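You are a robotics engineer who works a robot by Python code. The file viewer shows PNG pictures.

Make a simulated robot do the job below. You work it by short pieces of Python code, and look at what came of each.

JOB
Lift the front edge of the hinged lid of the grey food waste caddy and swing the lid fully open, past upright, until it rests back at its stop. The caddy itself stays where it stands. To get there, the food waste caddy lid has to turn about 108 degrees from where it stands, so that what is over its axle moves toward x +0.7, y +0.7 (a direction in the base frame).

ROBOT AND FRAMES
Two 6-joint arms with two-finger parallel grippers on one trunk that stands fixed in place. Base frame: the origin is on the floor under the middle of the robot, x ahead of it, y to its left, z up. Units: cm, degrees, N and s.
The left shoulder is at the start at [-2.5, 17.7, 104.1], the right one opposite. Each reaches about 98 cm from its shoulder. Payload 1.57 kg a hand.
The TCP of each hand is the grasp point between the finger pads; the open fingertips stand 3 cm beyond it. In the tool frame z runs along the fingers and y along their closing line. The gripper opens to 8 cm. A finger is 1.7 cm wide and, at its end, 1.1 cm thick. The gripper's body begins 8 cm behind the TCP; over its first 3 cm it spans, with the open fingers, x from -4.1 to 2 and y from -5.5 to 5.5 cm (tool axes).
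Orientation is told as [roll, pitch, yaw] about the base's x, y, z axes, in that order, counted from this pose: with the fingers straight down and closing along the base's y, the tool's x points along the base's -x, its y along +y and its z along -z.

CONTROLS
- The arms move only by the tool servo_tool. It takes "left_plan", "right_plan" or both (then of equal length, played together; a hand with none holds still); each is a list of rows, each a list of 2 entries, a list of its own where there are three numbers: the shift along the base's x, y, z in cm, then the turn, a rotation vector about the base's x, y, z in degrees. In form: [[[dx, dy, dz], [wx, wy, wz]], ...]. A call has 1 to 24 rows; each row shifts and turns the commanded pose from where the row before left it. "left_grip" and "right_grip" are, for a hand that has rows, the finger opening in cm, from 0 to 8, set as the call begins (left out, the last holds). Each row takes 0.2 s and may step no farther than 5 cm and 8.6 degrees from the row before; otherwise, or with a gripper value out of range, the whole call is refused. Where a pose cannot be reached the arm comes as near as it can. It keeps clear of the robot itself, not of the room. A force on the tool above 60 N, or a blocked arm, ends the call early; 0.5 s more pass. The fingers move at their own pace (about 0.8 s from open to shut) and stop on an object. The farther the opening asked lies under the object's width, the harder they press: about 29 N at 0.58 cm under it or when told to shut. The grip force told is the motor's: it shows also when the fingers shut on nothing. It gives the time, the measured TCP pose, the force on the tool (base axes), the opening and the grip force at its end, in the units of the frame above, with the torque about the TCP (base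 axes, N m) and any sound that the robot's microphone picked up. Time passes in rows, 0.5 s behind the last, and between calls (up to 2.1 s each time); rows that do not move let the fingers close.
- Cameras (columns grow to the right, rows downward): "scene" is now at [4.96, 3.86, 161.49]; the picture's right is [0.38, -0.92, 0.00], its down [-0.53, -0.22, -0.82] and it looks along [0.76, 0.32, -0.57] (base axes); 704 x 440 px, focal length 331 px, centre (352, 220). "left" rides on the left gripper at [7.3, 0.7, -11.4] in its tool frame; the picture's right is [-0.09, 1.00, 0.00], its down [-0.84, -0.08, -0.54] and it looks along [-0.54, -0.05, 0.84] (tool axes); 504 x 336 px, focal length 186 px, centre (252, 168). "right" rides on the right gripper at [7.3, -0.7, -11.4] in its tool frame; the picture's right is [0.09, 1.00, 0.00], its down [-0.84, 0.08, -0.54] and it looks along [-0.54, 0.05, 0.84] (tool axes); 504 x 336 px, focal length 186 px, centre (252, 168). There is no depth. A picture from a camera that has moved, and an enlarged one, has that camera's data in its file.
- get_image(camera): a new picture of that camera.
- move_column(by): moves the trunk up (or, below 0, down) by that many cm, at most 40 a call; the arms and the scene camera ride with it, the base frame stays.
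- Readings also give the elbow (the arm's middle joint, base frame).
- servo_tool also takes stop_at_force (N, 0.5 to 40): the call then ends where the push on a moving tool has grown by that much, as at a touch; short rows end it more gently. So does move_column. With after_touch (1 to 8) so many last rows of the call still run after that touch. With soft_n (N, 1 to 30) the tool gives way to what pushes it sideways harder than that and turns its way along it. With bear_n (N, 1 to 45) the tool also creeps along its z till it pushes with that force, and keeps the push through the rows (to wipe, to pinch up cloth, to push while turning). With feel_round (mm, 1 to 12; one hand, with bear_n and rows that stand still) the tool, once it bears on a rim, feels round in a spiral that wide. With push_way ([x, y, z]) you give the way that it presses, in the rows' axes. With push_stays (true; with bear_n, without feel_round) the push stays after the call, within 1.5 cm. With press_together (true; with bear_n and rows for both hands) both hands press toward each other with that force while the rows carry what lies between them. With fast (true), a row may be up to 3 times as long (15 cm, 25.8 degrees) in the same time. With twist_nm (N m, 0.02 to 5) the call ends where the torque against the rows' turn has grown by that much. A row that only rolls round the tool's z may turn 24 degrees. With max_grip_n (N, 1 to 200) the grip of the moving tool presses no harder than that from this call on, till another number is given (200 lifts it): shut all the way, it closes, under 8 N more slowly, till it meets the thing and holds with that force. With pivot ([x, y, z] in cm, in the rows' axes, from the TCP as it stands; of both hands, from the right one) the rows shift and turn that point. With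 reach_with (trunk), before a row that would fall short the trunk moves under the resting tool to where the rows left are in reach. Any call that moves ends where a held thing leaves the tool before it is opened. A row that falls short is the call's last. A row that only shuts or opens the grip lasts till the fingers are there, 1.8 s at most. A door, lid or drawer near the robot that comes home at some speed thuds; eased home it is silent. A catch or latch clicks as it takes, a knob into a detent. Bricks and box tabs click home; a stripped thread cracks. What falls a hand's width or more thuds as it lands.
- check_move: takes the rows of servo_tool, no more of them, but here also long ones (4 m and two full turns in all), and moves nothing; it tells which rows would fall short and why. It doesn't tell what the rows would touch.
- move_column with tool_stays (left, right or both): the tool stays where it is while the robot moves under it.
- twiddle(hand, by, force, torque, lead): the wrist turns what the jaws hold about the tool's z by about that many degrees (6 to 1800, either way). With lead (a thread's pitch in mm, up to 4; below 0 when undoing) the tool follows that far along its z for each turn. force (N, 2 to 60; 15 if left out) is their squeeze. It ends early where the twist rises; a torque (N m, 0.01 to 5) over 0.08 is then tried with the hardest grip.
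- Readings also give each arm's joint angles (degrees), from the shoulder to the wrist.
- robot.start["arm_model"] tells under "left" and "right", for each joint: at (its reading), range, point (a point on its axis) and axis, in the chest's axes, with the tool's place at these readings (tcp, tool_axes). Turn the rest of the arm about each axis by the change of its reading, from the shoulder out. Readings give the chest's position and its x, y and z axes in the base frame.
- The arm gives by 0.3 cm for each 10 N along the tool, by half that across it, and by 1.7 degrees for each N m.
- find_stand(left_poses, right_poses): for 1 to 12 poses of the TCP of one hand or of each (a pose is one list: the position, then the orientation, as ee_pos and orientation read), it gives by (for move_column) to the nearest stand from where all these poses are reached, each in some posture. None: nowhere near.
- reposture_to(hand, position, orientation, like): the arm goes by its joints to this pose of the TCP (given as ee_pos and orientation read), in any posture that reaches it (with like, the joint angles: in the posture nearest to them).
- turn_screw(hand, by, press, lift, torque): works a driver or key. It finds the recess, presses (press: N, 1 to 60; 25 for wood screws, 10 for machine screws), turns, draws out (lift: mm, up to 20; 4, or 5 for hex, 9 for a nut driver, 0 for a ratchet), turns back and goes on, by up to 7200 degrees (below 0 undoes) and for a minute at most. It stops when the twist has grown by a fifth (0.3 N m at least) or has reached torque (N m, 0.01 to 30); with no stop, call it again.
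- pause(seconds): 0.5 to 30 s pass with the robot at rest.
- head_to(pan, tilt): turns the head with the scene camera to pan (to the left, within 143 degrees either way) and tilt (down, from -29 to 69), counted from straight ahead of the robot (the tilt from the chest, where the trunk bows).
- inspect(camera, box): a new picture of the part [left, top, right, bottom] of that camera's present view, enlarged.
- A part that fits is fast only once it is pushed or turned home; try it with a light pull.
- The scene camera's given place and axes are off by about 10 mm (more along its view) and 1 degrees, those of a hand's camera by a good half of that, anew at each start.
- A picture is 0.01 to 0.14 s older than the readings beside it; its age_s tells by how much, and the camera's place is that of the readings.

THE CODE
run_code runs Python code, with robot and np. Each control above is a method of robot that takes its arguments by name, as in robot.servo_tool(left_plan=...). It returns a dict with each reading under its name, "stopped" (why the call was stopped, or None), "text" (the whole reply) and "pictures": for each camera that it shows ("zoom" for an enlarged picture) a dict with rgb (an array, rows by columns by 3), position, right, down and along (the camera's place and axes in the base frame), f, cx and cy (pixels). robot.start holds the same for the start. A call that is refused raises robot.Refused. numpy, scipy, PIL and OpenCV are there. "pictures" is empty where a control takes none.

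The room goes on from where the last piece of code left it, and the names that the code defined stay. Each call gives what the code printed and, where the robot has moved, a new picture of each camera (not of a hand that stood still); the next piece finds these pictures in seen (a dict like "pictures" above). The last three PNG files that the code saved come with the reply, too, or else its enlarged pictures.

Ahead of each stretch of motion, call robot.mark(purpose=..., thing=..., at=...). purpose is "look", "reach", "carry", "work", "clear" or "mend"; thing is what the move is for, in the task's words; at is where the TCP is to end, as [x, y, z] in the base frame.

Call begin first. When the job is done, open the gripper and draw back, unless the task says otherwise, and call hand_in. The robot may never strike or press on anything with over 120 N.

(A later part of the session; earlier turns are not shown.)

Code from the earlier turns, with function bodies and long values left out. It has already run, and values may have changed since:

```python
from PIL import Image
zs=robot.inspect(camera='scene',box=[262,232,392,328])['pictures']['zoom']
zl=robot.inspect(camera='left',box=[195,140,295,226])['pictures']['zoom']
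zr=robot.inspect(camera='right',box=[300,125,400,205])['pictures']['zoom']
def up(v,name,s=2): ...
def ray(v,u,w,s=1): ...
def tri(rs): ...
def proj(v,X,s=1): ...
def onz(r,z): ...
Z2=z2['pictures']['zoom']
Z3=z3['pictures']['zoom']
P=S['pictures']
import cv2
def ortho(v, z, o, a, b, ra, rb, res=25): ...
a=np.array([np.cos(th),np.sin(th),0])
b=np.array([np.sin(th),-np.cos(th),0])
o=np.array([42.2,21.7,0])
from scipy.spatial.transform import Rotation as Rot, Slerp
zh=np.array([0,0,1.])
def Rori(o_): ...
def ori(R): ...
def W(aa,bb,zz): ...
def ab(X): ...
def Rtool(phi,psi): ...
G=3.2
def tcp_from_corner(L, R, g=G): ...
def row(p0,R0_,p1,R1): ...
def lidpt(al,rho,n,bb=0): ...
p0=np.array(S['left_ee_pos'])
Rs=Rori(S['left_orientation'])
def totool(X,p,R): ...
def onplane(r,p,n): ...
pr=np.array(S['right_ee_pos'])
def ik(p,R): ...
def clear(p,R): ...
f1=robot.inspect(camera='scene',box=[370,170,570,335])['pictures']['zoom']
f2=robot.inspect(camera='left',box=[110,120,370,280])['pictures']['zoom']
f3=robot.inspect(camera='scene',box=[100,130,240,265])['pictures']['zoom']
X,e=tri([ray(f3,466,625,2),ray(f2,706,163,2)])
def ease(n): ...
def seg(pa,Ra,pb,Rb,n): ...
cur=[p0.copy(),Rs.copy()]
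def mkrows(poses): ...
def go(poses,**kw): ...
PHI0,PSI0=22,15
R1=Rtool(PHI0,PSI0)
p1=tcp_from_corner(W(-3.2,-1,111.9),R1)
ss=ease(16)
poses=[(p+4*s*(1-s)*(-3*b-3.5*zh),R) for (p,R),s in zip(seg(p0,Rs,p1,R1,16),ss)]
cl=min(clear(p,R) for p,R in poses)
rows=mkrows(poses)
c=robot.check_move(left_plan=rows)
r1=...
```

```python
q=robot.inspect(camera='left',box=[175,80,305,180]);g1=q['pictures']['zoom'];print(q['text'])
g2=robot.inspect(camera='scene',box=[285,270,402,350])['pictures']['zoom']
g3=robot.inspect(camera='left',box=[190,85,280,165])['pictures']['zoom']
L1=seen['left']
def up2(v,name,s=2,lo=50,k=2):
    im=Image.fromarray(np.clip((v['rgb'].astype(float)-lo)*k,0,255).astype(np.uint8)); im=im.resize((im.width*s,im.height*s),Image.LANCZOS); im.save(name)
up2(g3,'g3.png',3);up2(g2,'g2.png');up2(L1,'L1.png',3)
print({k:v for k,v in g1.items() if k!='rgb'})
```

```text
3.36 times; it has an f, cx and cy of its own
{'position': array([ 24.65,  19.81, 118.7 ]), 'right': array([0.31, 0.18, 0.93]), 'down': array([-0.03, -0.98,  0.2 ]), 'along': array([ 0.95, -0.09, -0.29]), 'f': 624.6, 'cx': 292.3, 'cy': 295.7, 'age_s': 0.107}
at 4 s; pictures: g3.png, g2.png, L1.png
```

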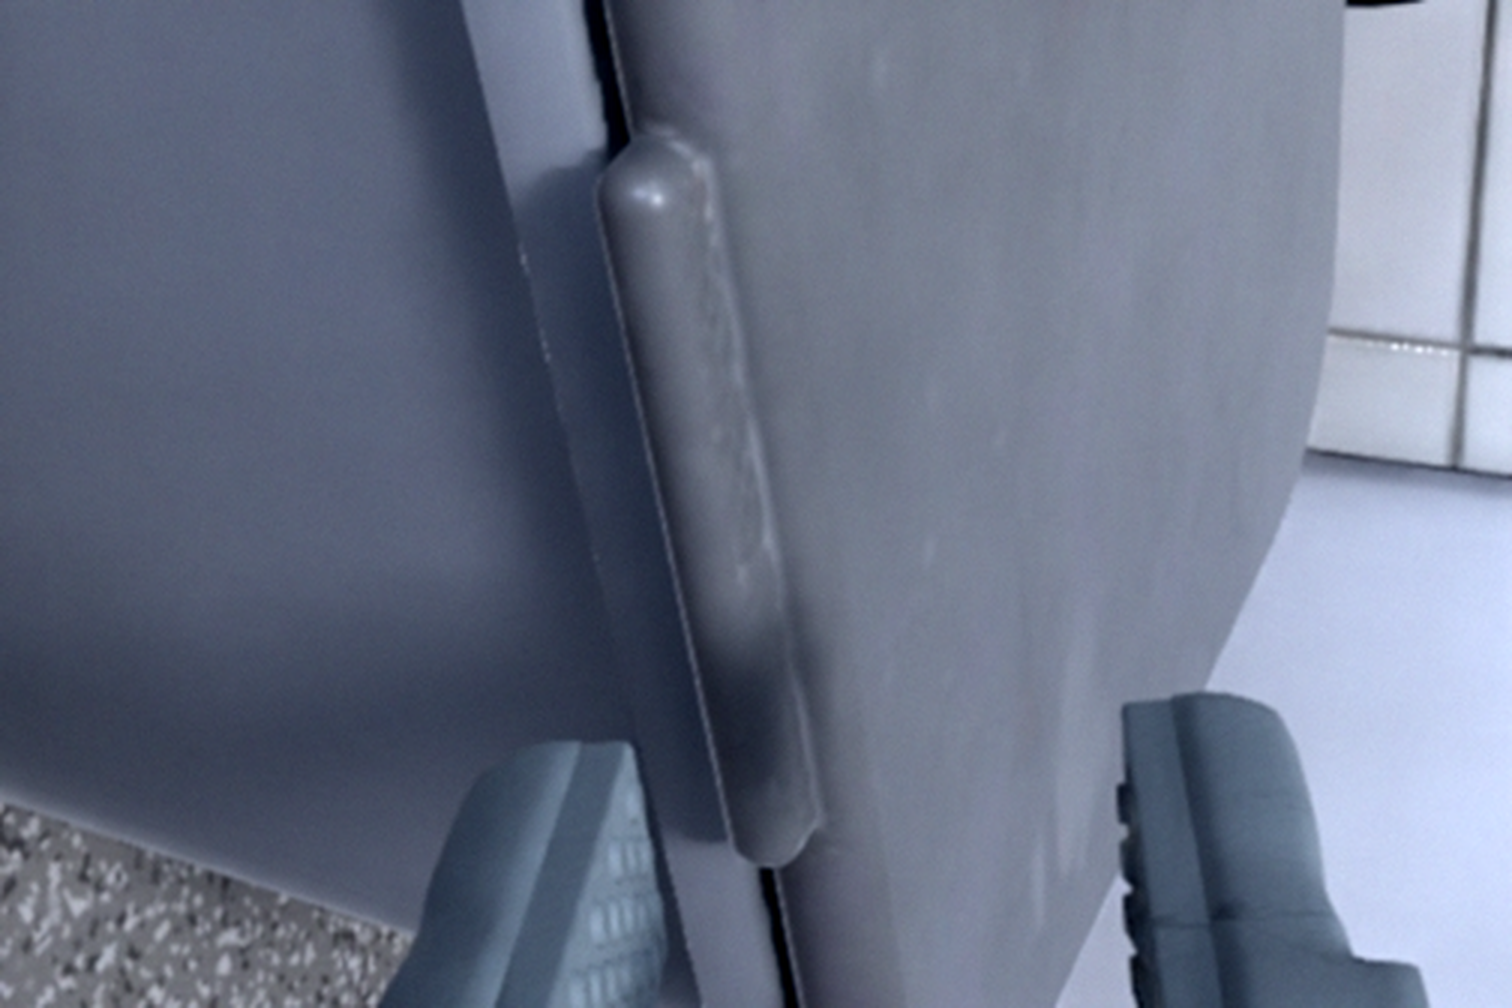

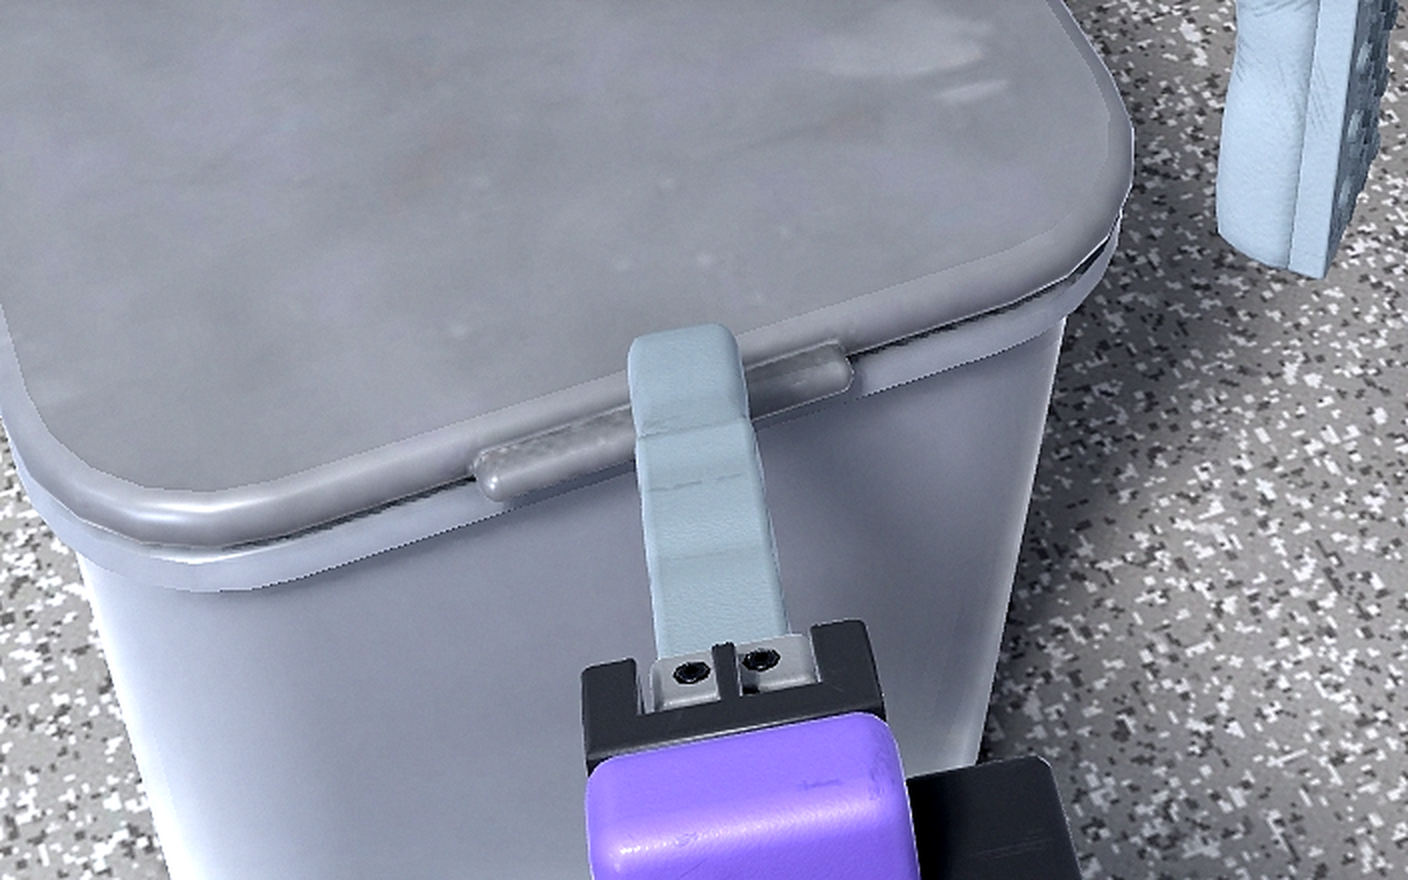

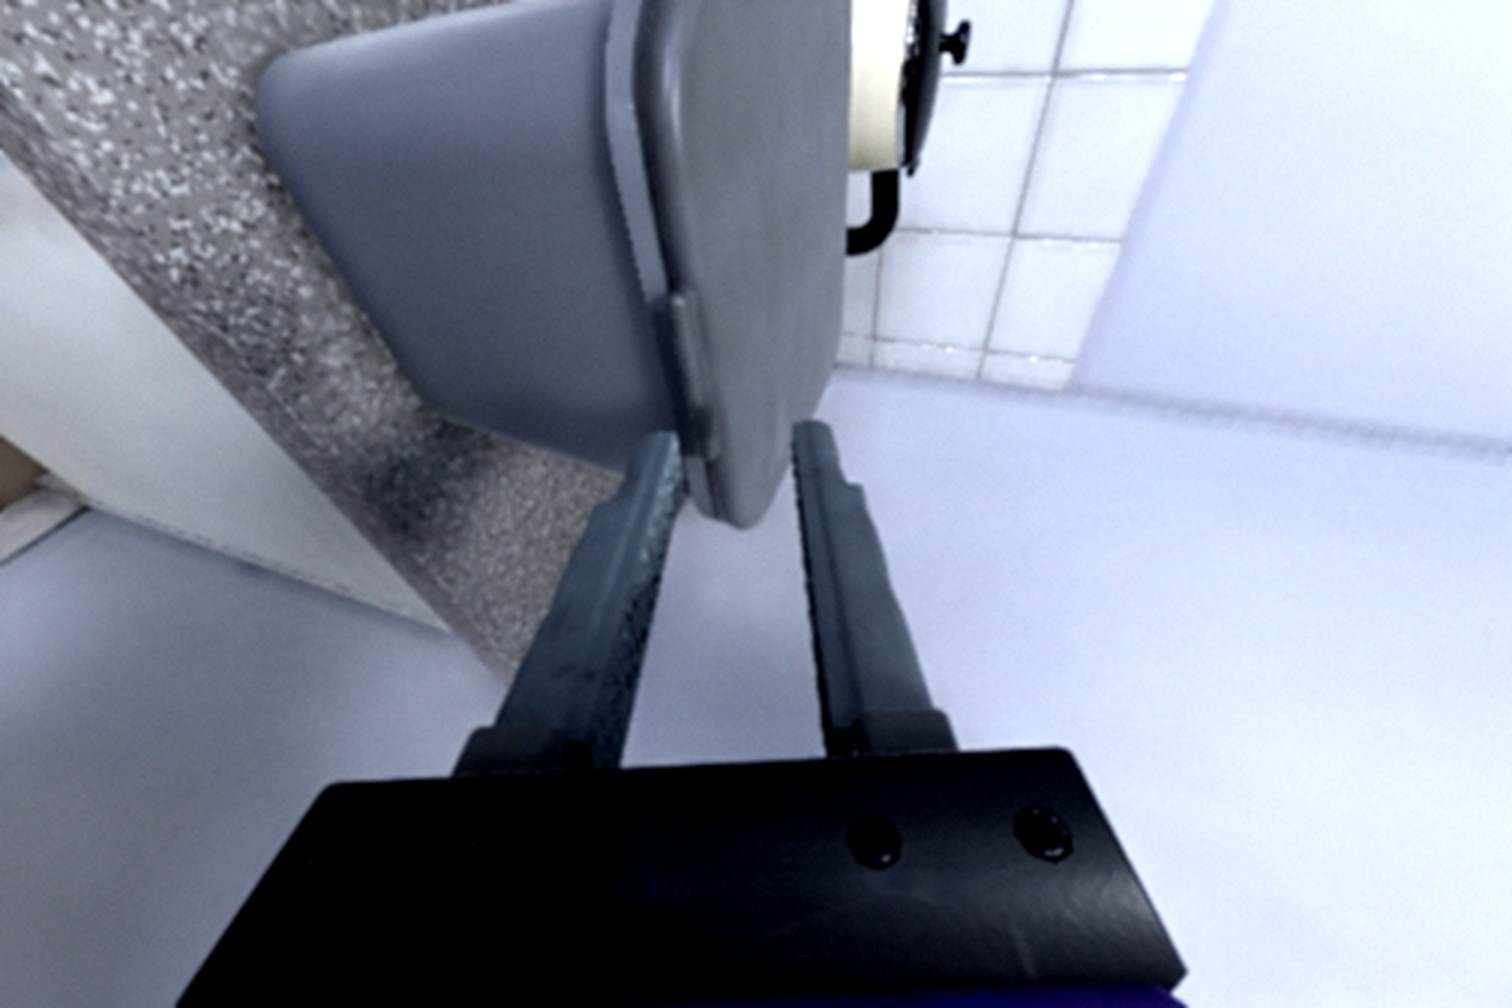

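```python
t1=robot.inspect(camera='left',box=[270,0,420,140])['pictures']['zoom']
t2=robot.inspect(camera='scene',box=[230,85,410,215])['pictures']['zoom']
up(t1,'t1.png',2);up(t2,'t2.png',2);up(P['left'],'t3.png',3)
```

```text
at 4 s; pictures: t1.png, t2.png, t3.png
```

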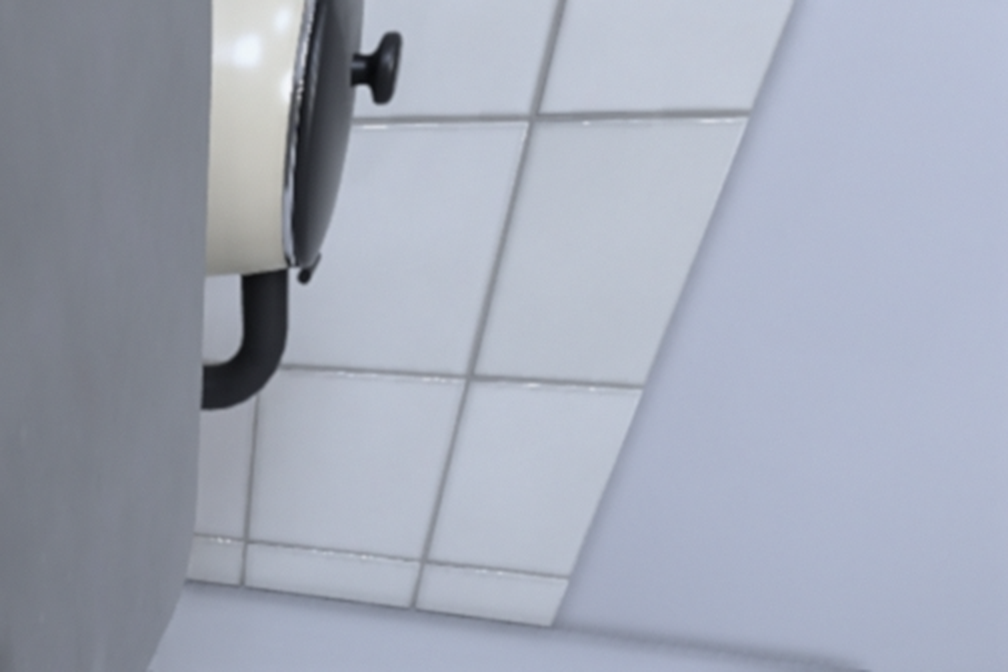

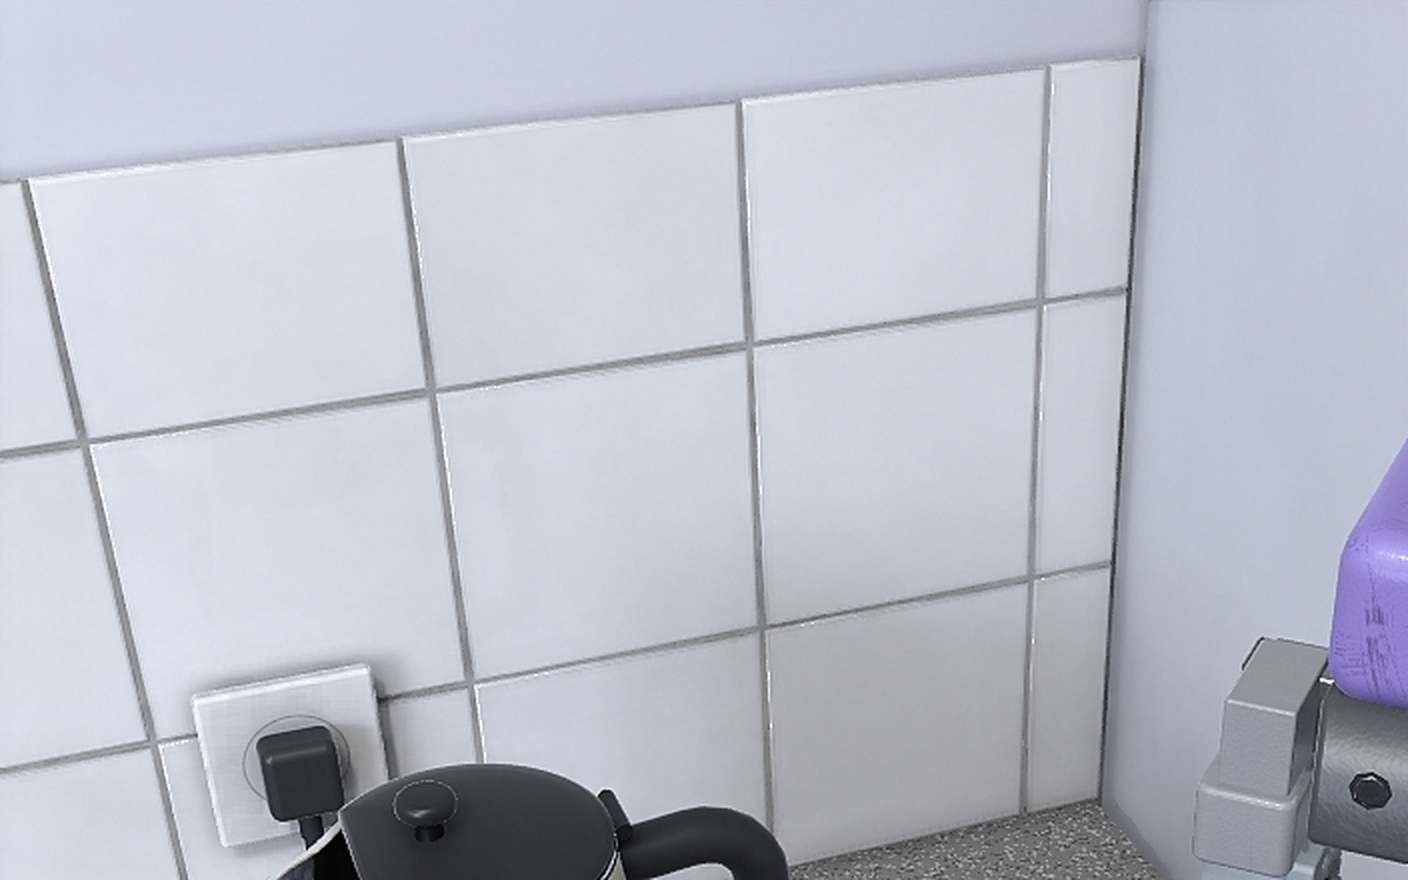

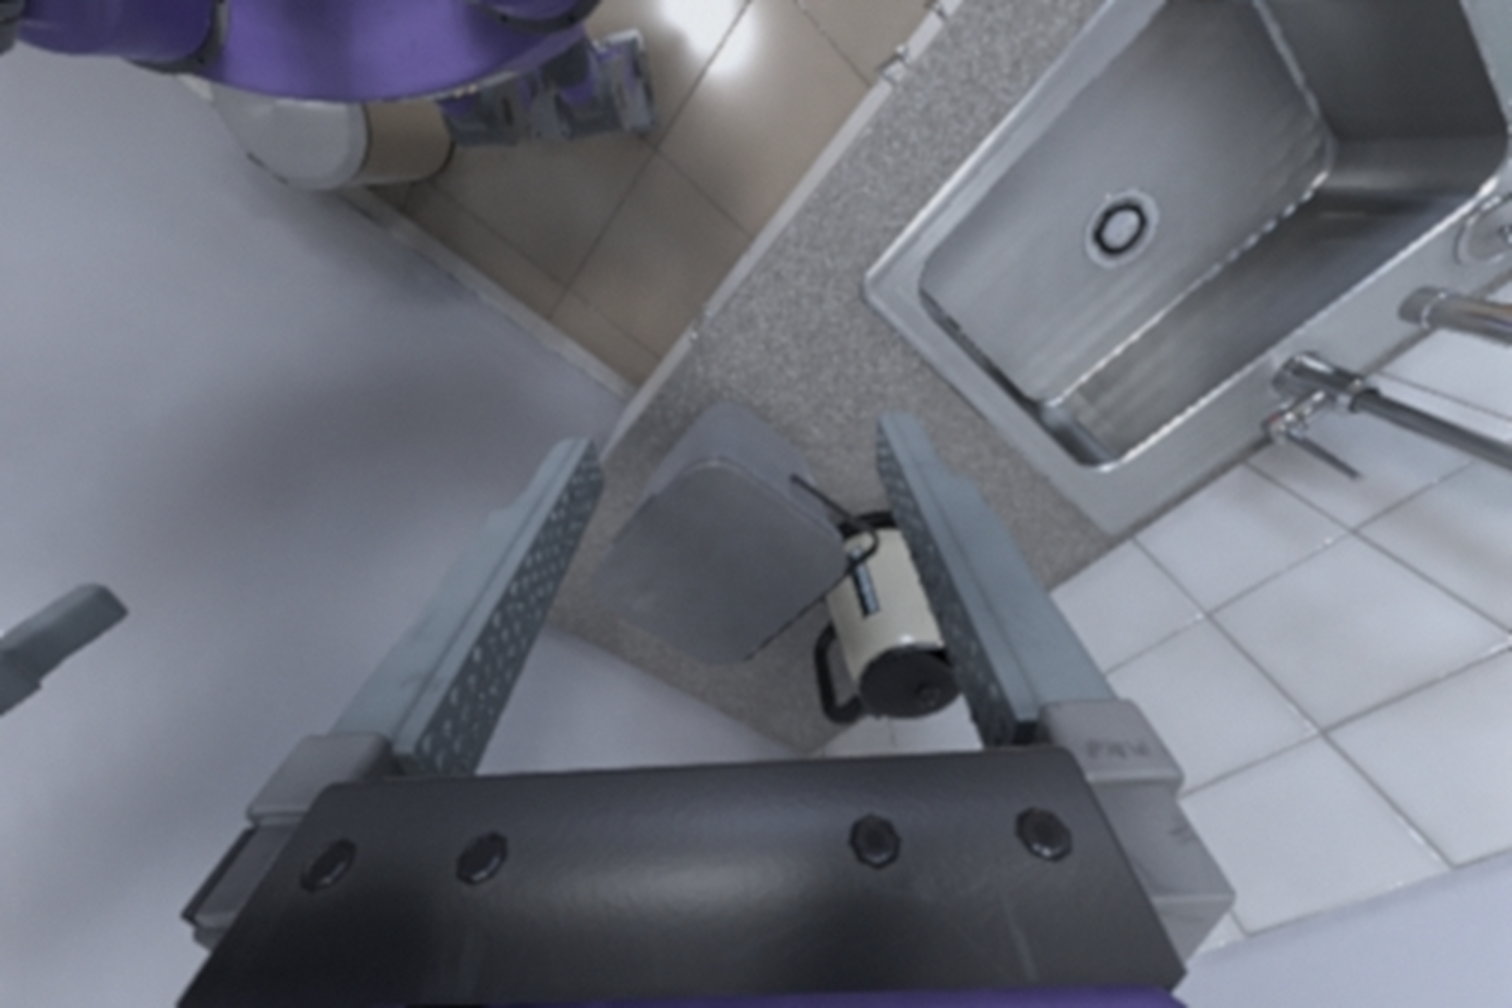

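```python
from scipy.optimize import least_squares
SC=seen['scene']
pm=np.array(r1['left_ee_pos']);Rm=Rori(r1['left_orientation'])
def camR(v): return np.stack([v['right'],v['down'],v['along']],1)
# tool pose that belongs to the present hand picture
Rct=Rs.T@camR(P['left']);pct=Rs.T@(np.array(P['left']['position'])-p0)
def toolof(v):
    R=camR(v)@Rct.T;return np.array(v['position'])-R@pct,R
print(toolof(g3)[0],ori(toolof(g3)[1]),pm,SC['position'],P['scene']['position'])
pm,Rm=toolof(g3)
def fix(v,x):
    R=camR(v);R2=R@Rot.from_rotvec(x[3:6],degrees=True).as_matrix()
    w=dict(v);w.update(position=np.array(v['position'])+R@x[:3],right=R2[:,0],down=R2[:,1],along=R2[:,2]);return w
obs={
'tabL':[(1,g3,645,188,3),(0,g2,494,486,2),(1,zl,289,197,2),(2,zr,365,249,2)],
'tabR':[(1,g3,768,832,3),(0,g2,838,377,2),(1,zl,189,314,2)],
'knob':[(1,t1,388,68,2),(0,t2,426,803,2),(1,Z2,378,289,1),(2,Z3,341,293,1)],
'stain':[(0,g2,975,92,2),(1,zl,224,464,2),(2,zr,124,537,2),(1,g3,1038,885,3)],
'dot1':[(0,g2,704,259,2),(1,g3,930,548,3)],
'dot2':[(0,g2,667,183,2),(1,g3,1056,437,3)],
'dot3':[(0,g2,458,329,2),(1,g3,880,68,3)],
'piv':[(0,zs,211,640,2),(1,zl,657,153,2)],
'g1':[(0,zs,304,85,2),(1,zl,882,496,2)],
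'g2':[(0,zs,383,76,2),(1,zl,840,518,2)],
'T1':[(1,t1,533,118,2),(0,t2,432,392,2)],
'T2':[(1,t1,470,377,2),(0,t2,749,345,2)],
'T3':[(1,t1,424,562,2),(0,t2,1040,302,2)],
'T4':[(1,t1,246,542,2),(0,t2,1031,577,2)],
'T5':[(1,P['left'],1320,732,3),(0,f3,717,188,2)],
'T6':[(1,P['left'],1207,614,3),(0,f3,819,483,2)],
'T7':[(1,P['left'],1353,529,3),(0,f3,455,552,2)],
'drain':[(1,P['left'],1120,229,3),(0,SC,125,369,1),(2,P['right'],458,91,1)],
}
fing=[(1,g3,630,743,3,pm,Rm,(.8,-1.6)),(1,g3,1124,704,3,pm,Rm,(.8,1.6)),
(1,f2,338,127,2,p0,Rs,(.8,-4)),(1,f2,354,187,2,p0,Rs,(-.8,-4)),(1,f2,712,98,2,p0,Rs,(.8,4)),(1,f2,706,163,2,p0,Rs,(-.8,4)),
(0,f1,331,667,2,pr,Rs,(.8,4)),(0,f1,788,810,2,pr,Rs,(.8,-4)),(0,f3,466,625,2,p0,Rs,(-.8,4)),
(2,zr,129,199,2,pr,Rs,(.8,4)),(2,zr,88,345,2,pr,Rs,(-.8,4))]
names=list(obs)
X0=np.array([tri([ray(v,u,w,s) for c,v,u,w,s in obs[n]])[0] for n in names])
def res(x):
    cams=x[:18].reshape(3,6);zt,dg=x[18:20];offs=x[20:26].reshape(2,3);X=x[26:].reshape(-1,3);r=[]
    for n,Xi in zip(names,X):
        for c,v,u,w,s in obs[n]:
            r+=list((proj(fix(v,cams[c]),Xi,s)-[u,w])/s/v['f']/0.002)
    for c,v,u,w,s,p,R,xy in fing:
        Xi=p+R@(np.array([xy[0],xy[1]+np.sign(xy[1])*dg,zt])+offs[int(p is pr)])
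        r+=list((proj(fix(v,cams[c]),Xi,s)-[u,w])/s/v['f']/0.003)
    r+=list(cams[0]/1.0)+list(cams[1]/.6)+list(cams[2]/.6)+[(zt-3)/.2,dg/.1]+list(offs.ravel()/SO)
    return np.array(r)
for SO in (0.1,0.5):
    sol=least_squares(res,np.r_[np.zeros(18),3,0,np.zeros(6),X0.ravel()],loss='soft_l1')
    x=sol.x;cams=x[:18].reshape(3,6);print(cams,x[18:26],np.sqrt(np.mean(sol.fun**2)),np.abs(sol.fun).max())
    XX=dict(zip(names,x[26:].reshape(-1,3)))
    for n in names: print(n,ab(XX[n]))
    print('corner',ab(pm+Rm@(np.array([.8,-1.6-x[19],x[18]])+x[20:23])))
```

```text
[ 37.57  18.56 114.66] [ 69.07  -5.41 -58.92] [ 37.8   18.58 114.46] [  4.95   3.86 161.49] [  4.96   3.86 161.49]
[[ 0.31 -0.31 -0.16 -0.75 -0.18 -0.29]
 [ 0.37  0.1  -0.04  0.71  0.33 -0.21]
 [-0.1  -0.47  0.82 -0.07 -0.38 -0.5 ]] [ 2.95  0.07 -0.01 -0.06 -0.01  0.02  0.04 -0.  ] 0.5542248414721996 3.2394226507994035
tabL [  0.7   -2.82 110.47]
tabR [  0.69   3.59 110.46]
knob [ 35.41  -3.65 114.95]
stain [  5.25   8.17 111.29]
dot1 [  3.47   2.16 111.19]
dot2 [  4.95   1.77 111.98]
dot3 [  3.61  -2.47 111.16]
piv [ 10.68 -11.08 106.89]
g1 [ 29.35  -4.8  107.15]
g2 [ 29.08  -2.63 106.97]
T1 [ 58.34   2.36 121.84]
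T2 [ 58.23  17.4  121.91]
T3 [ 58.22  32.57 121.9 ]
T4 [ 58.22  32.6  106.81]
T5 [ 58.26 -27.89 121.94]
T6 [ 59.02 -28.03 106.36]
T7 [ 60.6  -43.78 105.33]
drain [ 32.27 -53.1   73.39]
corner [ -3.31  -1.07 111.93]
[[ 0.25 -0.2  -0.05 -0.74 -0.19 -0.27]
 [ 0.28  0.03  0.02  0.72  0.43 -0.19]
 [ 0.02 -0.58  0.8  -0.07 -0.45 -0.45]] [ 2.99  0.05  0.05 -0.12 -0.02  0.14  0.14 -0.03] 0.5435809488525413 3.2868194672151185
tabL [  0.65  -2.9  110.46]
tabR [  0.67   3.49 110.43]
knob [ 35.34  -3.7  114.92]
stain [  5.22   8.06 111.26]
dot1 [  3.44   2.08 111.15]
dot2 [  4.92   1.69 111.94]
dot3 [  3.57  -2.53 111.13]
piv [ 10.61 -11.15 106.91]
g1 [ 29.28  -4.88 107.14]
g2 [ 29.    -2.7  106.96]
T1 [ 58.13   2.28 121.83]
T2 [ 57.99  17.25 121.91]
T3 [ 57.95  32.34 121.91]
T4 [ 57.91  32.35 106.9 ]
T5 [ 58.36 -27.93 121.85]
T6 [ 59.17 -28.09 106.22]
T7 [ 60.98 -43.92 105.05]
drain [ 32.39 -53.2   73.21]
corner [ -3.28  -1.12 111.87]
at 4 s; pictures: none, as the robot has not moved
```

```python
obs.pop('dot2',None);obs.pop('drain',None)
names=list(obs)
X0=np.array([XX[n] for n in names])
grid={'T1':(0,0),'T2':(1,0),'T3':(2,0),'T4':(2,-1),'T5':(-2,0),'T6':(-2,-1),'T7':(-3,-1)}
def res2(y):
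    x=y[:-5];g=y[-5:];r=list(res(x));X=dict(zip(names,x[26:].reshape(-1,3)))
    bb=np.cos(g[4])*b+np.sin(g[4])*a
    for n,(i,j) in grid.items(): r+=list((X[n]-(g[:3]+g[3]*(i*bb+j*zh)))/0.05)
    r+=[(X['tabL'][2]-X['tabR'][2])/.03,(X['stain'][2]-X['dot1'][2])/.05,(X['dot3'][2]-X['dot1'][2])/.05]
    return np.array(r)
SO=0.15
sol=least_squares(res2,np.r_[np.zeros(18),3,0,np.zeros(6),X0.ravel(),XX['T1'],15,0],loss='soft_l1')
x=sol.x[:-5];cams=x[:18].reshape(3,6);print(cams,x[18:26],sol.x[-5:],np.sqrt(np.mean(sol.fun**2)),np.abs(sol.fun).max())
XX=dict(zip(names,x[26:].reshape(-1,3)))
for n in names: print(n,ab(XX[n]))
CORN=np.array([.8,-1.6-x[19],x[18]])+x[20:23]
print('corner',CORN,ab(pm+Rm@CORN))
def line2d(items):
    A=[];B=[]
    for c,v,u,w,s in items:
        p,d=ray(fix(v,cams[c]),u,w,s);p=ab(p);n=np.array([-d[2],d@a]);n/=np.linalg.norm(n);A.append(n);B.append(n@p[[0,2]])
    s_=np.linalg.lstsq(np.array(A),np.array(B),rcond=None)[0];return s_,np.array(A)@s_-B
print('band bottom',line2d([(1,g3,522,255,3),(0,g2,450,530,2),(2,zr,420,200,2)]))
print('lid bottom',line2d([(1,g3,625,100,3),(0,g2,440,484,2),(2,zr,420,225,2)]))
print('tab silhouette',line2d([(1,g3,640,420,3),(0,g2,580,476,2),(1,zl,235,250,2)]))
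print('tab root',line2d([(1,g3,750,420,3),(0,g2,560,425,2),(1,zl,248,260,2)]))
print('top flat edge',line2d([(1,g3,890,900,3),(0,g2,900,286,2)]))
print('back edge',line2d([(1,g3,1340,150,3),(0,zs,500,149,2),(1,zl,640,538,2),(2,zr,700,626,2)]))
for n,v,c in (('s',zs,0),('l',zl,1)):
    Image.fromarray(ortho(fix(v,cams[c]),111.2,o,a,b,(-4,24),(-14,14),30)).save('o%s.png'%n)
```

```text
[[ 0.29 -0.43 -0.23 -0.84 -0.11 -0.24]
 [ 0.48  0.14 -0.05  0.71  0.16 -0.17]
 [-0.12 -0.33  0.46  0.07 -0.58 -0.75]] [ 2.91  0.07 -0.05 -0.01 -0.02  0.    0.04 -0.03] [ 85.23  61.26 121.81  15.16  -0.  ] 0.5298243635858628 3.795607105183273
tabL [  0.65  -2.81 110.54]
tabR [  0.63   3.58 110.54]
knob [ 35.31  -3.61 114.98]
stain [  5.26   8.26 111.29]
dot1 [  3.37   2.14 111.28]
dot3 [  3.49  -2.49 111.27]
piv [ 10.62 -11.06 107.  ]
g1 [ 29.22  -4.76 107.26]
g2 [ 28.94  -2.58 107.08]
T1 [ 58.4    2.47 121.81]
T2 [ 58.37  17.61 121.82]
T3 [ 58.33  32.77 121.81]
T4 [ 58.33  32.77 106.66]
T5 [ 58.46 -27.83 121.8 ]
T6 [ 58.47 -27.85 106.66]
T7 [ 58.5  -43.03 106.66]
corner [ 0.75 -1.68  2.89] [ -3.33  -1.04 111.99]
band bottom (array([  1.24, 108.95]), array([-0.  ,  0.02, -0.02]))
lid bottom (array([  1.16, 110.24]), array([ 0.  , -0.05,  0.05]))
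tab silhouette (array([  0.46, 110.22]), array([ 0.01, -0.02,  0.01]))
tab root (array([  0.92, 111.01]), array([ 0.06, -0.1 ,  0.05]))
top flat edge (array([  1.53, 111.24]), array([-0.,  0.]))
back edge (array([ 20.19, 111.1 ]), array([-0.05,  0.12, -0.09,  0.01]))
at 4 s; pictures: os.png, ol.png
```

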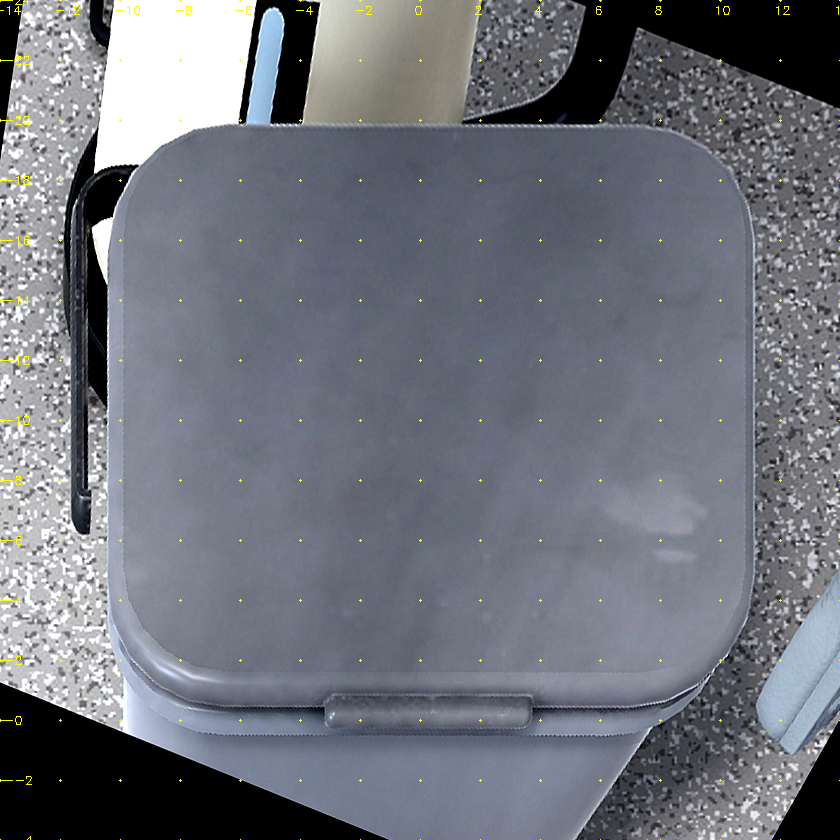

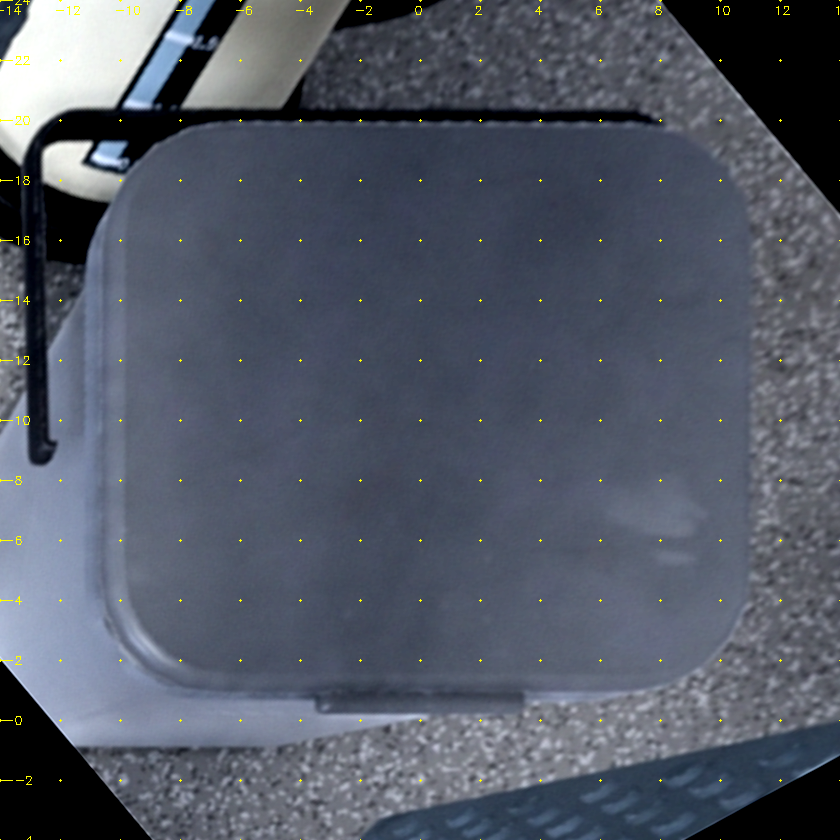

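```python
CORN=np.array([.8,-1.62,2.95])
def tcp_from_corner(L,R): return L-R@CORN
c0=ab(cur[0]+cur[1]@CORN);c1=np.array([0.95,-0.6,109.6]);print(c0)
poses=[]
for s in ease(11):
    c=c0+(c1-c0)*s;c[2]-=0.45*4*s*(1-s)
    poses.append((tcp_from_corner(W(*c),R1),R1))
robot.mark(purpose='reach',thing='front edge of the food waste caddy lid',at=poses[-1][0].tolist())
r2=go(poses,stop_at_force=3)
print(ab(np.array(r2['left_ee_pos'])+Rori(r2['left_orientation'])@CORN))
```

```text
[ -3.25  -1.01 111.9 ]
time_s: 6.3
left_ee_pos: [40.85, 21.22, 112.3]
left_orientation: [68.9, -5.5, -58.8]
left_contact_force: [-0.2, 0.2, -0.7]
left_moment: [0.04, -0.01, 0.02]
left_gripper_width: 3.19
left_finger_force: 0.1
left_joint angles: [-14.8, -23.9, 0.0, 114.9, -66.0, 45.6, -9.1]
left_elbow: [-13.33, 21.39, 136.38]
right_ee_pos: [28.42, 3.72, 139.54]
right_orientation: [0.0, 0.0, 0.0]
right_contact_force: [-0.3, -0.7, -0.5]
right_moment: [-0.02, -0.02, 0.04]
right_gripper_width: 8.01
right_finger_force: 0.0
right_joint angles: [-39.3, 9.1, 0.0, 35.4, -3.0, 86.4, 39.4]
right_elbow: [4.31, -14.2, 137.43]
left joints allow a turn about the tool's z of: [160.0, -180.0]
trunk travel left (down, up): [-32.0, 0.7]
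chest position: [-5.53, 0.01, 104.34]
chest axes: [[0.9967, 0.0, -0.0818], [0.0, 1.0, 0.0], [0.0818, 0.0, 0.9967]]
head pan, tilt: [22.6, 34.9]
cmd [ 40.88  21.21 112.25] [ 68.68  -5.56 -58.95]
[  0.94  -0.63 109.66]
at 6 s; pictures: scene, left
```

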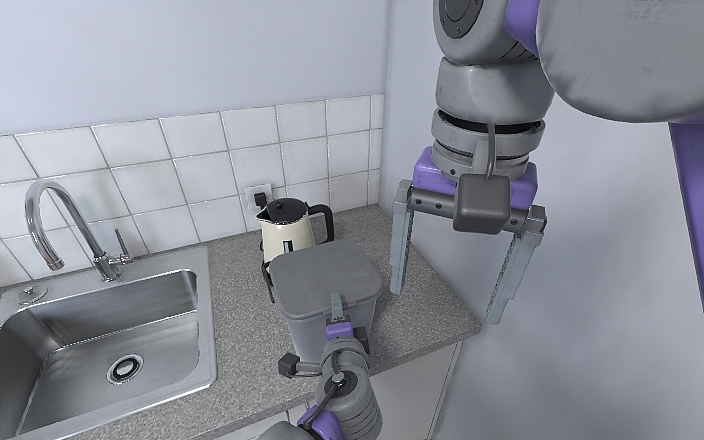

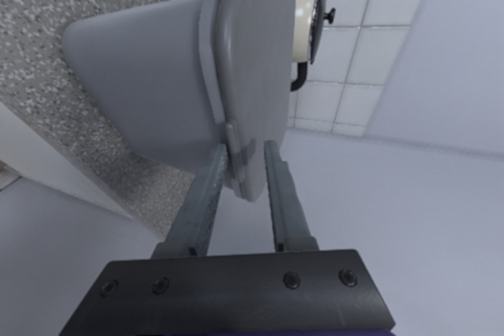

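```python
h1=robot.inspect(camera='left',box=[195,105,285,185])['pictures']['zoom']
h2=robot.inspect(camera='scene',box=[285,270,402,350])['pictures']['zoom']
pm2,Rm2=toolof(h1);print(ab(pm2+Rm2@CORN),ori(Rm2))
def draw(v,c,lines,name,s=2,lo=40,k=1.8):
    im=Image.fromarray(np.clip((v['rgb'].astype(float)-lo)*k,0,255).astype(np.uint8)); im=np.array(im.resize((im.width*s,im.height*s),Image.LANCZOS))
    for pts,col in lines:
        uv=proj(fix(v,cams[c]),np.array(pts),s)
        for u in uv: cv2.circle(im,(int(u[0]),int(u[1])),2,col,-1)
    Image.fromarray(im).save(name)
ln=[([W(1.24,k,108.95) for k in np.arange(-6,7,1.)],(255,255,0)),([W(.46,k,110.22) for k in np.arange(-3,4,1.)],(255,0,0)),([XX['tabL'],XX['tabR']],(0,255,0))]
draw(h1,1,ln,'h1.png',3);draw(h2,0,ln,'h2.png')
```

```text
[  0.94  -0.77 109.64] [ 68.95  -5.4  -58.86]
at 6 s; pictures: h1.png, h2.png
```

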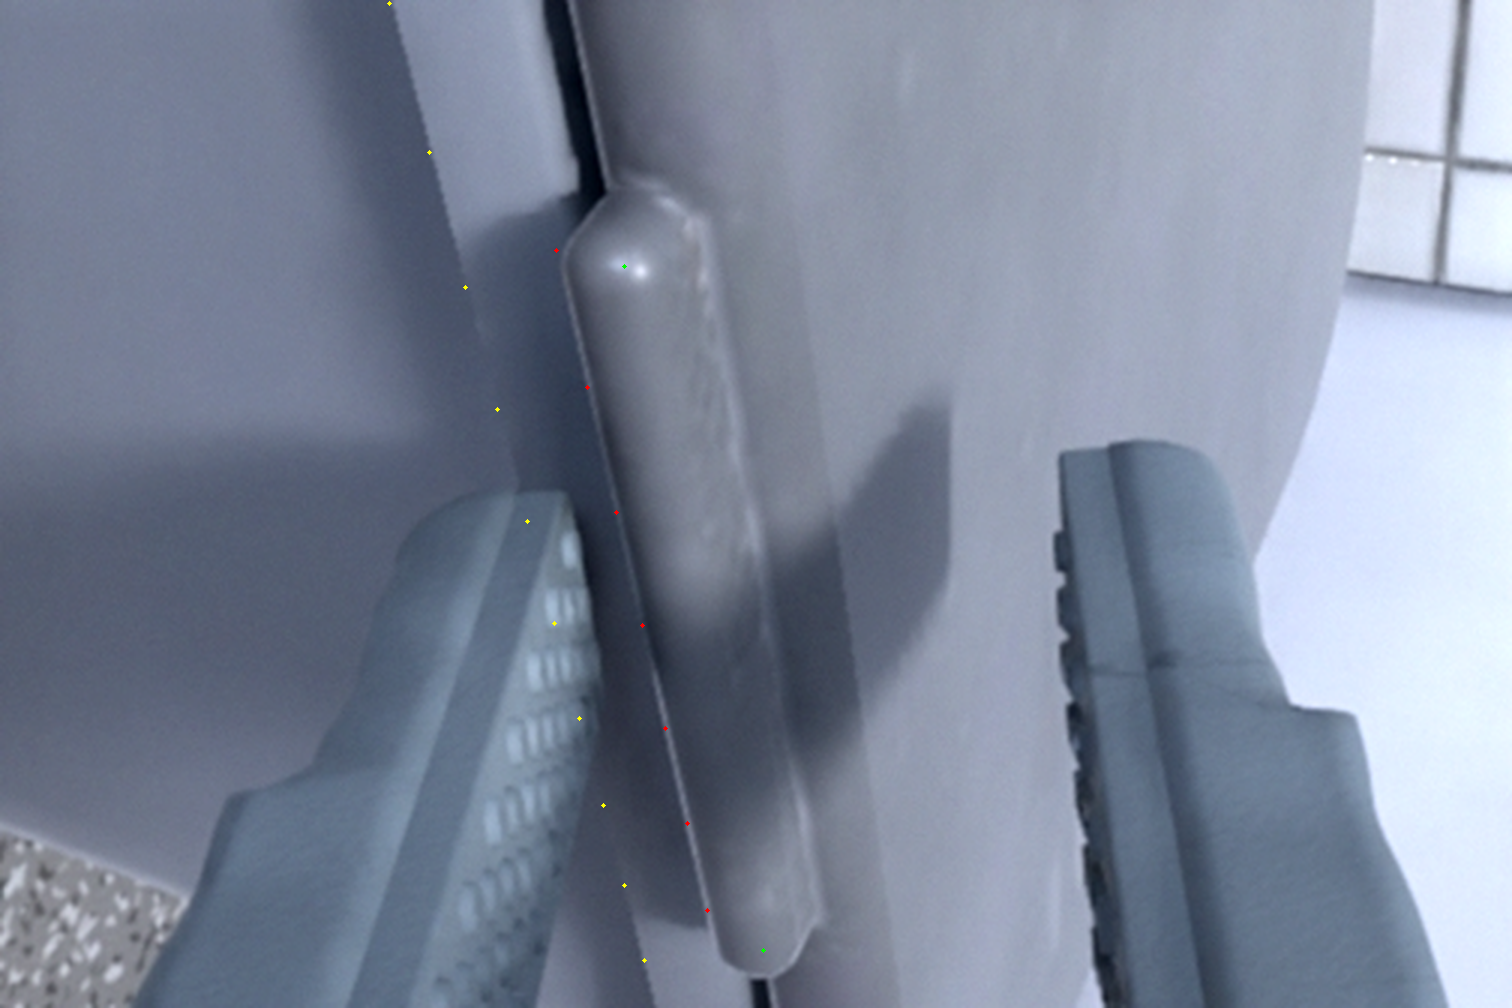

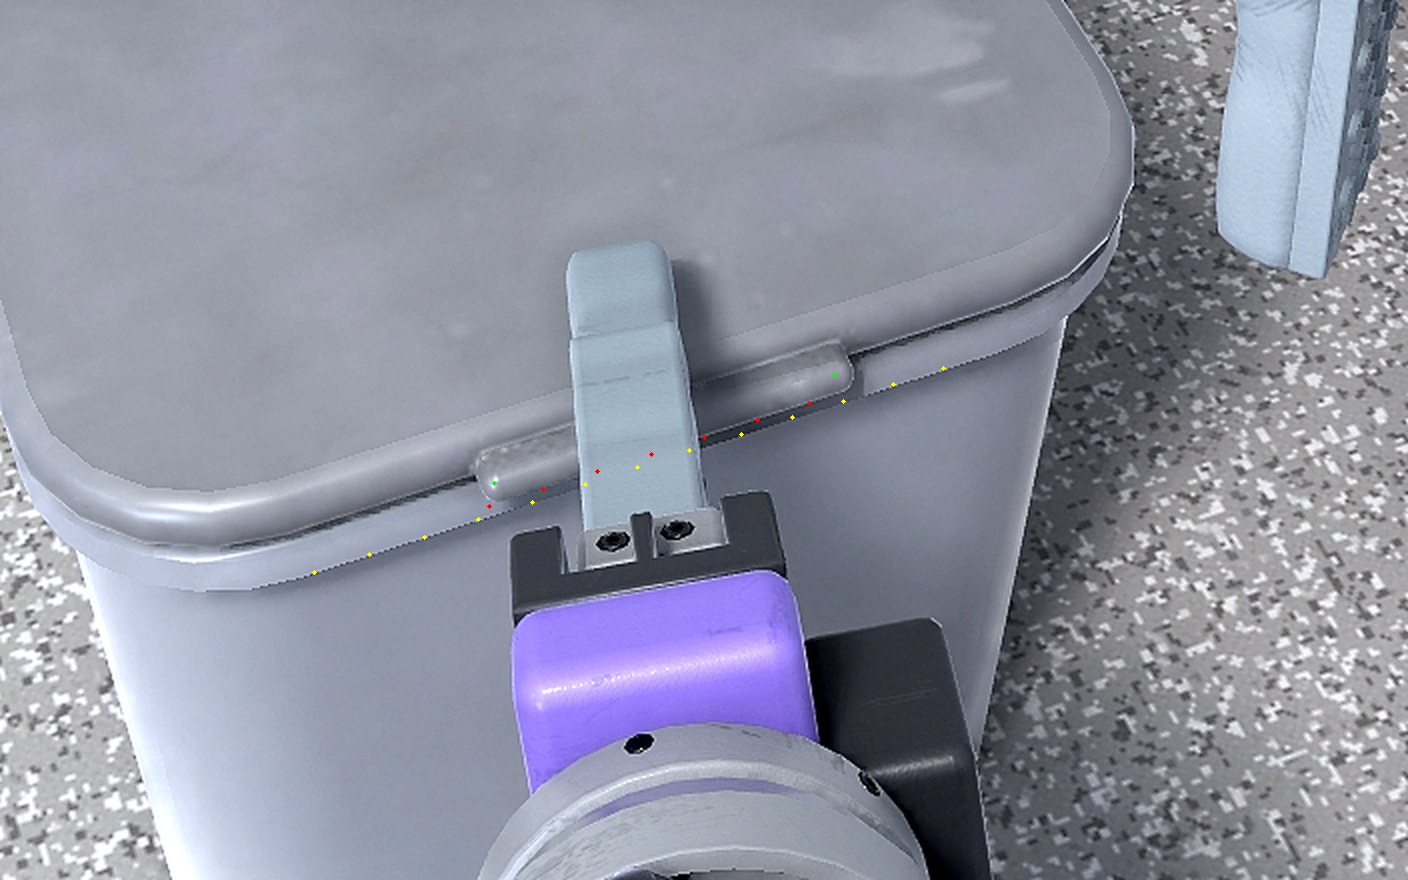

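```python
H=np.array([20.3,110.25]);RT=19.95
def Ral(al): return Rtool(PHI0+(60-PHI0)*max(0,al-4)/104,PSI0+(30-PSI0)*np.sin(np.pi/2*np.clip((al-4)/56,0,1)))
def efun(al): return np.interp(al,[4,8,12,16,20,30,45,60,120],[.8,1.05,1.4,1.7,1.95,2.4,2.9,3.2,3.2])
def pose_al(al,e=None):
    R=Ral(al);return (tcp_from_corner(lidpt(al,RT-(efun(al) if e is None else e),0,-0.6),R),R)
poses=[(tcp_from_corner(W(aa,-0.6,zz),R1),R1) for aa,zz in ((1.0,109.85),(1.04,110.15),(1.06,110.5),(1.08,110.9),(1.12,111.35),(1.22,111.8))]
poses+=[pose_al(al) for al in (6,8,10,12,14,16,18,20)]
c=robot.check_move(left_plan=mkrows(poses+[pose_al(al) for al in (30,40,50,60,70,80,90,100,110)]));print(c['text'])
print([round(clear(*pose_al(al)),1) for al in range(5,60,5)])
if 'every row is in reach' in c['text']:
    robot.mark(purpose='work',thing='food waste caddy lid',at=pose_al(108)[0].tolist())
    r3=go(poses,stop_at_force=8)
```

```text
every row is in reach
[np.float64(15.1), np.float64(13.4), np.float64(12.2), np.float64(11.5), np.float64(11.3), np.float64(11.7), np.float64(12.5), np.float64(13.6), np.float64(15.0), np.float64(16.5), np.float64(17.9)]
time_s: 10.1
left_ee_pos: [42.69, 23.56, 119.35]
left_orientation: [63.9, -9.9, -64.2]
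left_contact_force: [-0.7, 0.9, -0.4]
left_moment: [0.01, 0.01, 0.01]
left_gripper_width: 3.2
left_finger_force: 0.0
left_joint angles: [-2.9, -29.7, 0.0, 95.4, -45.4, 31.0, -27.4]
left_elbow: [-16.9, 18.63, 135.32]
right_ee_pos: [28.43, 3.71, 139.54]
right_orientation: [0.0, 0.0, 0.0]
right_contact_force: [0.1, 0.2, 0.3]
right_moment: [0.0, -0.03, -0.01]
right_gripper_width: 8.01
right_finger_force: 0.1
right_joint angles: [-39.3, 9.1, 0.0, 35.4, -3.0, 86.4, 39.4]
right_elbow: [4.31, -14.2, 137.43]
left joints allow a turn about the tool's z of: [140.0, -200.0]
trunk travel left (down, up): [-32.0, 0.7]
chest position: [-5.52, 0.01, 104.34]
chest axes: [[0.9966, 0.0, -0.0818], [0.0, 1.0, 0.0], [0.0818, 0.0, 0.9966]]
head pan, tilt: [22.6, 34.9]
cmd [ 42.57  23.39 119.26] [ 63.83  -9.86 -64.21]
at 10 s; pictures: scene, left
```

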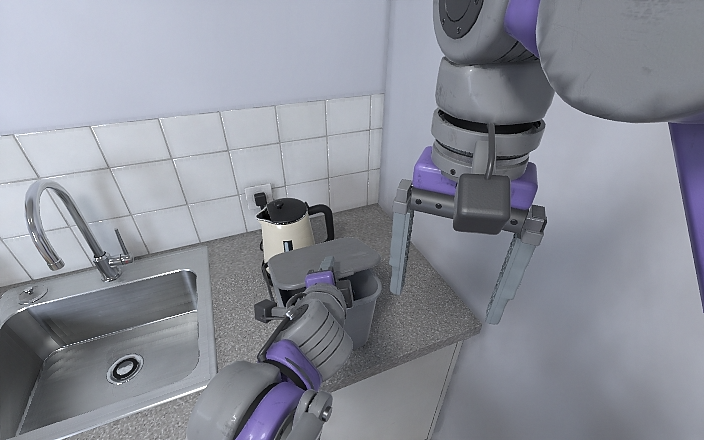

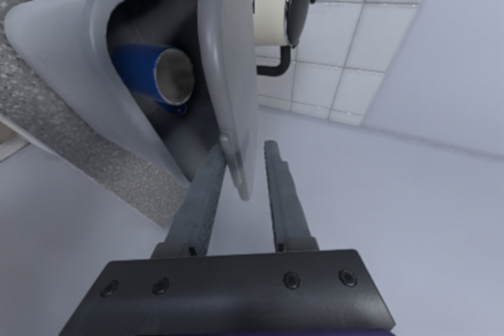

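```python
k1=robot.inspect(camera='left',box=[195,115,285,195])['pictures']['zoom']
poses=[pose_al(20+50*s) for s in ease(16)]
robot.mark(purpose='work',thing='food waste caddy lid',at=pose_al(108)[0].tolist())
r4=go(poses)
k2=robot.inspect(camera='left',box=[195,125,295,215])['pictures']['zoom']
k3=robot.inspect(camera='scene',box=[230,150,420,370])['pictures']['zoom']
def lidlines(al):
    return [([lidpt(al,RT-.3,.29,k) for k in (-2.81,3.58)],(0,255,0)),([lidpt(al,RT-.8,0,k) for k in np.arange(-6,7,1.)],(255,0,0)),
            ([lidpt(al,k,0,s_) for k in np.arange(4,16,1.) for s_ in (-10.3,11.15)],(255,0,0)),
            ([W(1.24,k,108.95) for k in np.arange(-6,7,1.)],(255,255,0))]
draw(k1,1,lidlines(20),'k1.png',2);draw(k2,1,lidlines(70),'k2.png',2);draw(k3,0,lidlines(70),'k3.png',2)
```

```text
time_s: 13.8
left_ee_pos: [51.03, 32.47, 129.3]
left_orientation: [48.0, -21.0, -67.1]
left_contact_force: [0.2, -0.1, 0.6]
left_moment: [0.02, -0.02, -0.01]
left_gripper_width: 3.2
left_finger_force: 0.2
left_joint angles: [21.9, -8.5, 0.0, 75.8, 23.6, 37.5, -91.0]
left_elbow: [-4.56, 15.93, 138.67]
right_ee_pos: [28.44, 3.72, 139.54]
right_orientation: [0.0, 0.0, 0.0]
right_contact_force: [0.3, 0.1, 0.0]
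right_moment: [-0.01, -0.04, 0.03]
right_gripper_width: 8.01
right_finger_force: 0.0
right_joint angles: [-39.3, 9.1, 0.0, 35.4, -3.0, 86.4, 39.4]
right_elbow: [4.31, -14.2, 137.43]
left joints allow a turn about the tool's z of: [80.0, -260.0]
trunk travel left (down, up): [-32.0, 0.7]
chest position: [-5.52, 0.01, 104.34]
chest axes: [[0.9966, 0.0, -0.0818], [0.0, 1.0, 0.0], [0.0818, 0.0, 0.9966]]
head pan, tilt: [22.6, 34.9]
cmd [ 50.9   32.36 129.24] [ 48.   -21.12 -66.81]
at 14 s; pictures: scene, left, k1.png, k2.png, k3.png
```

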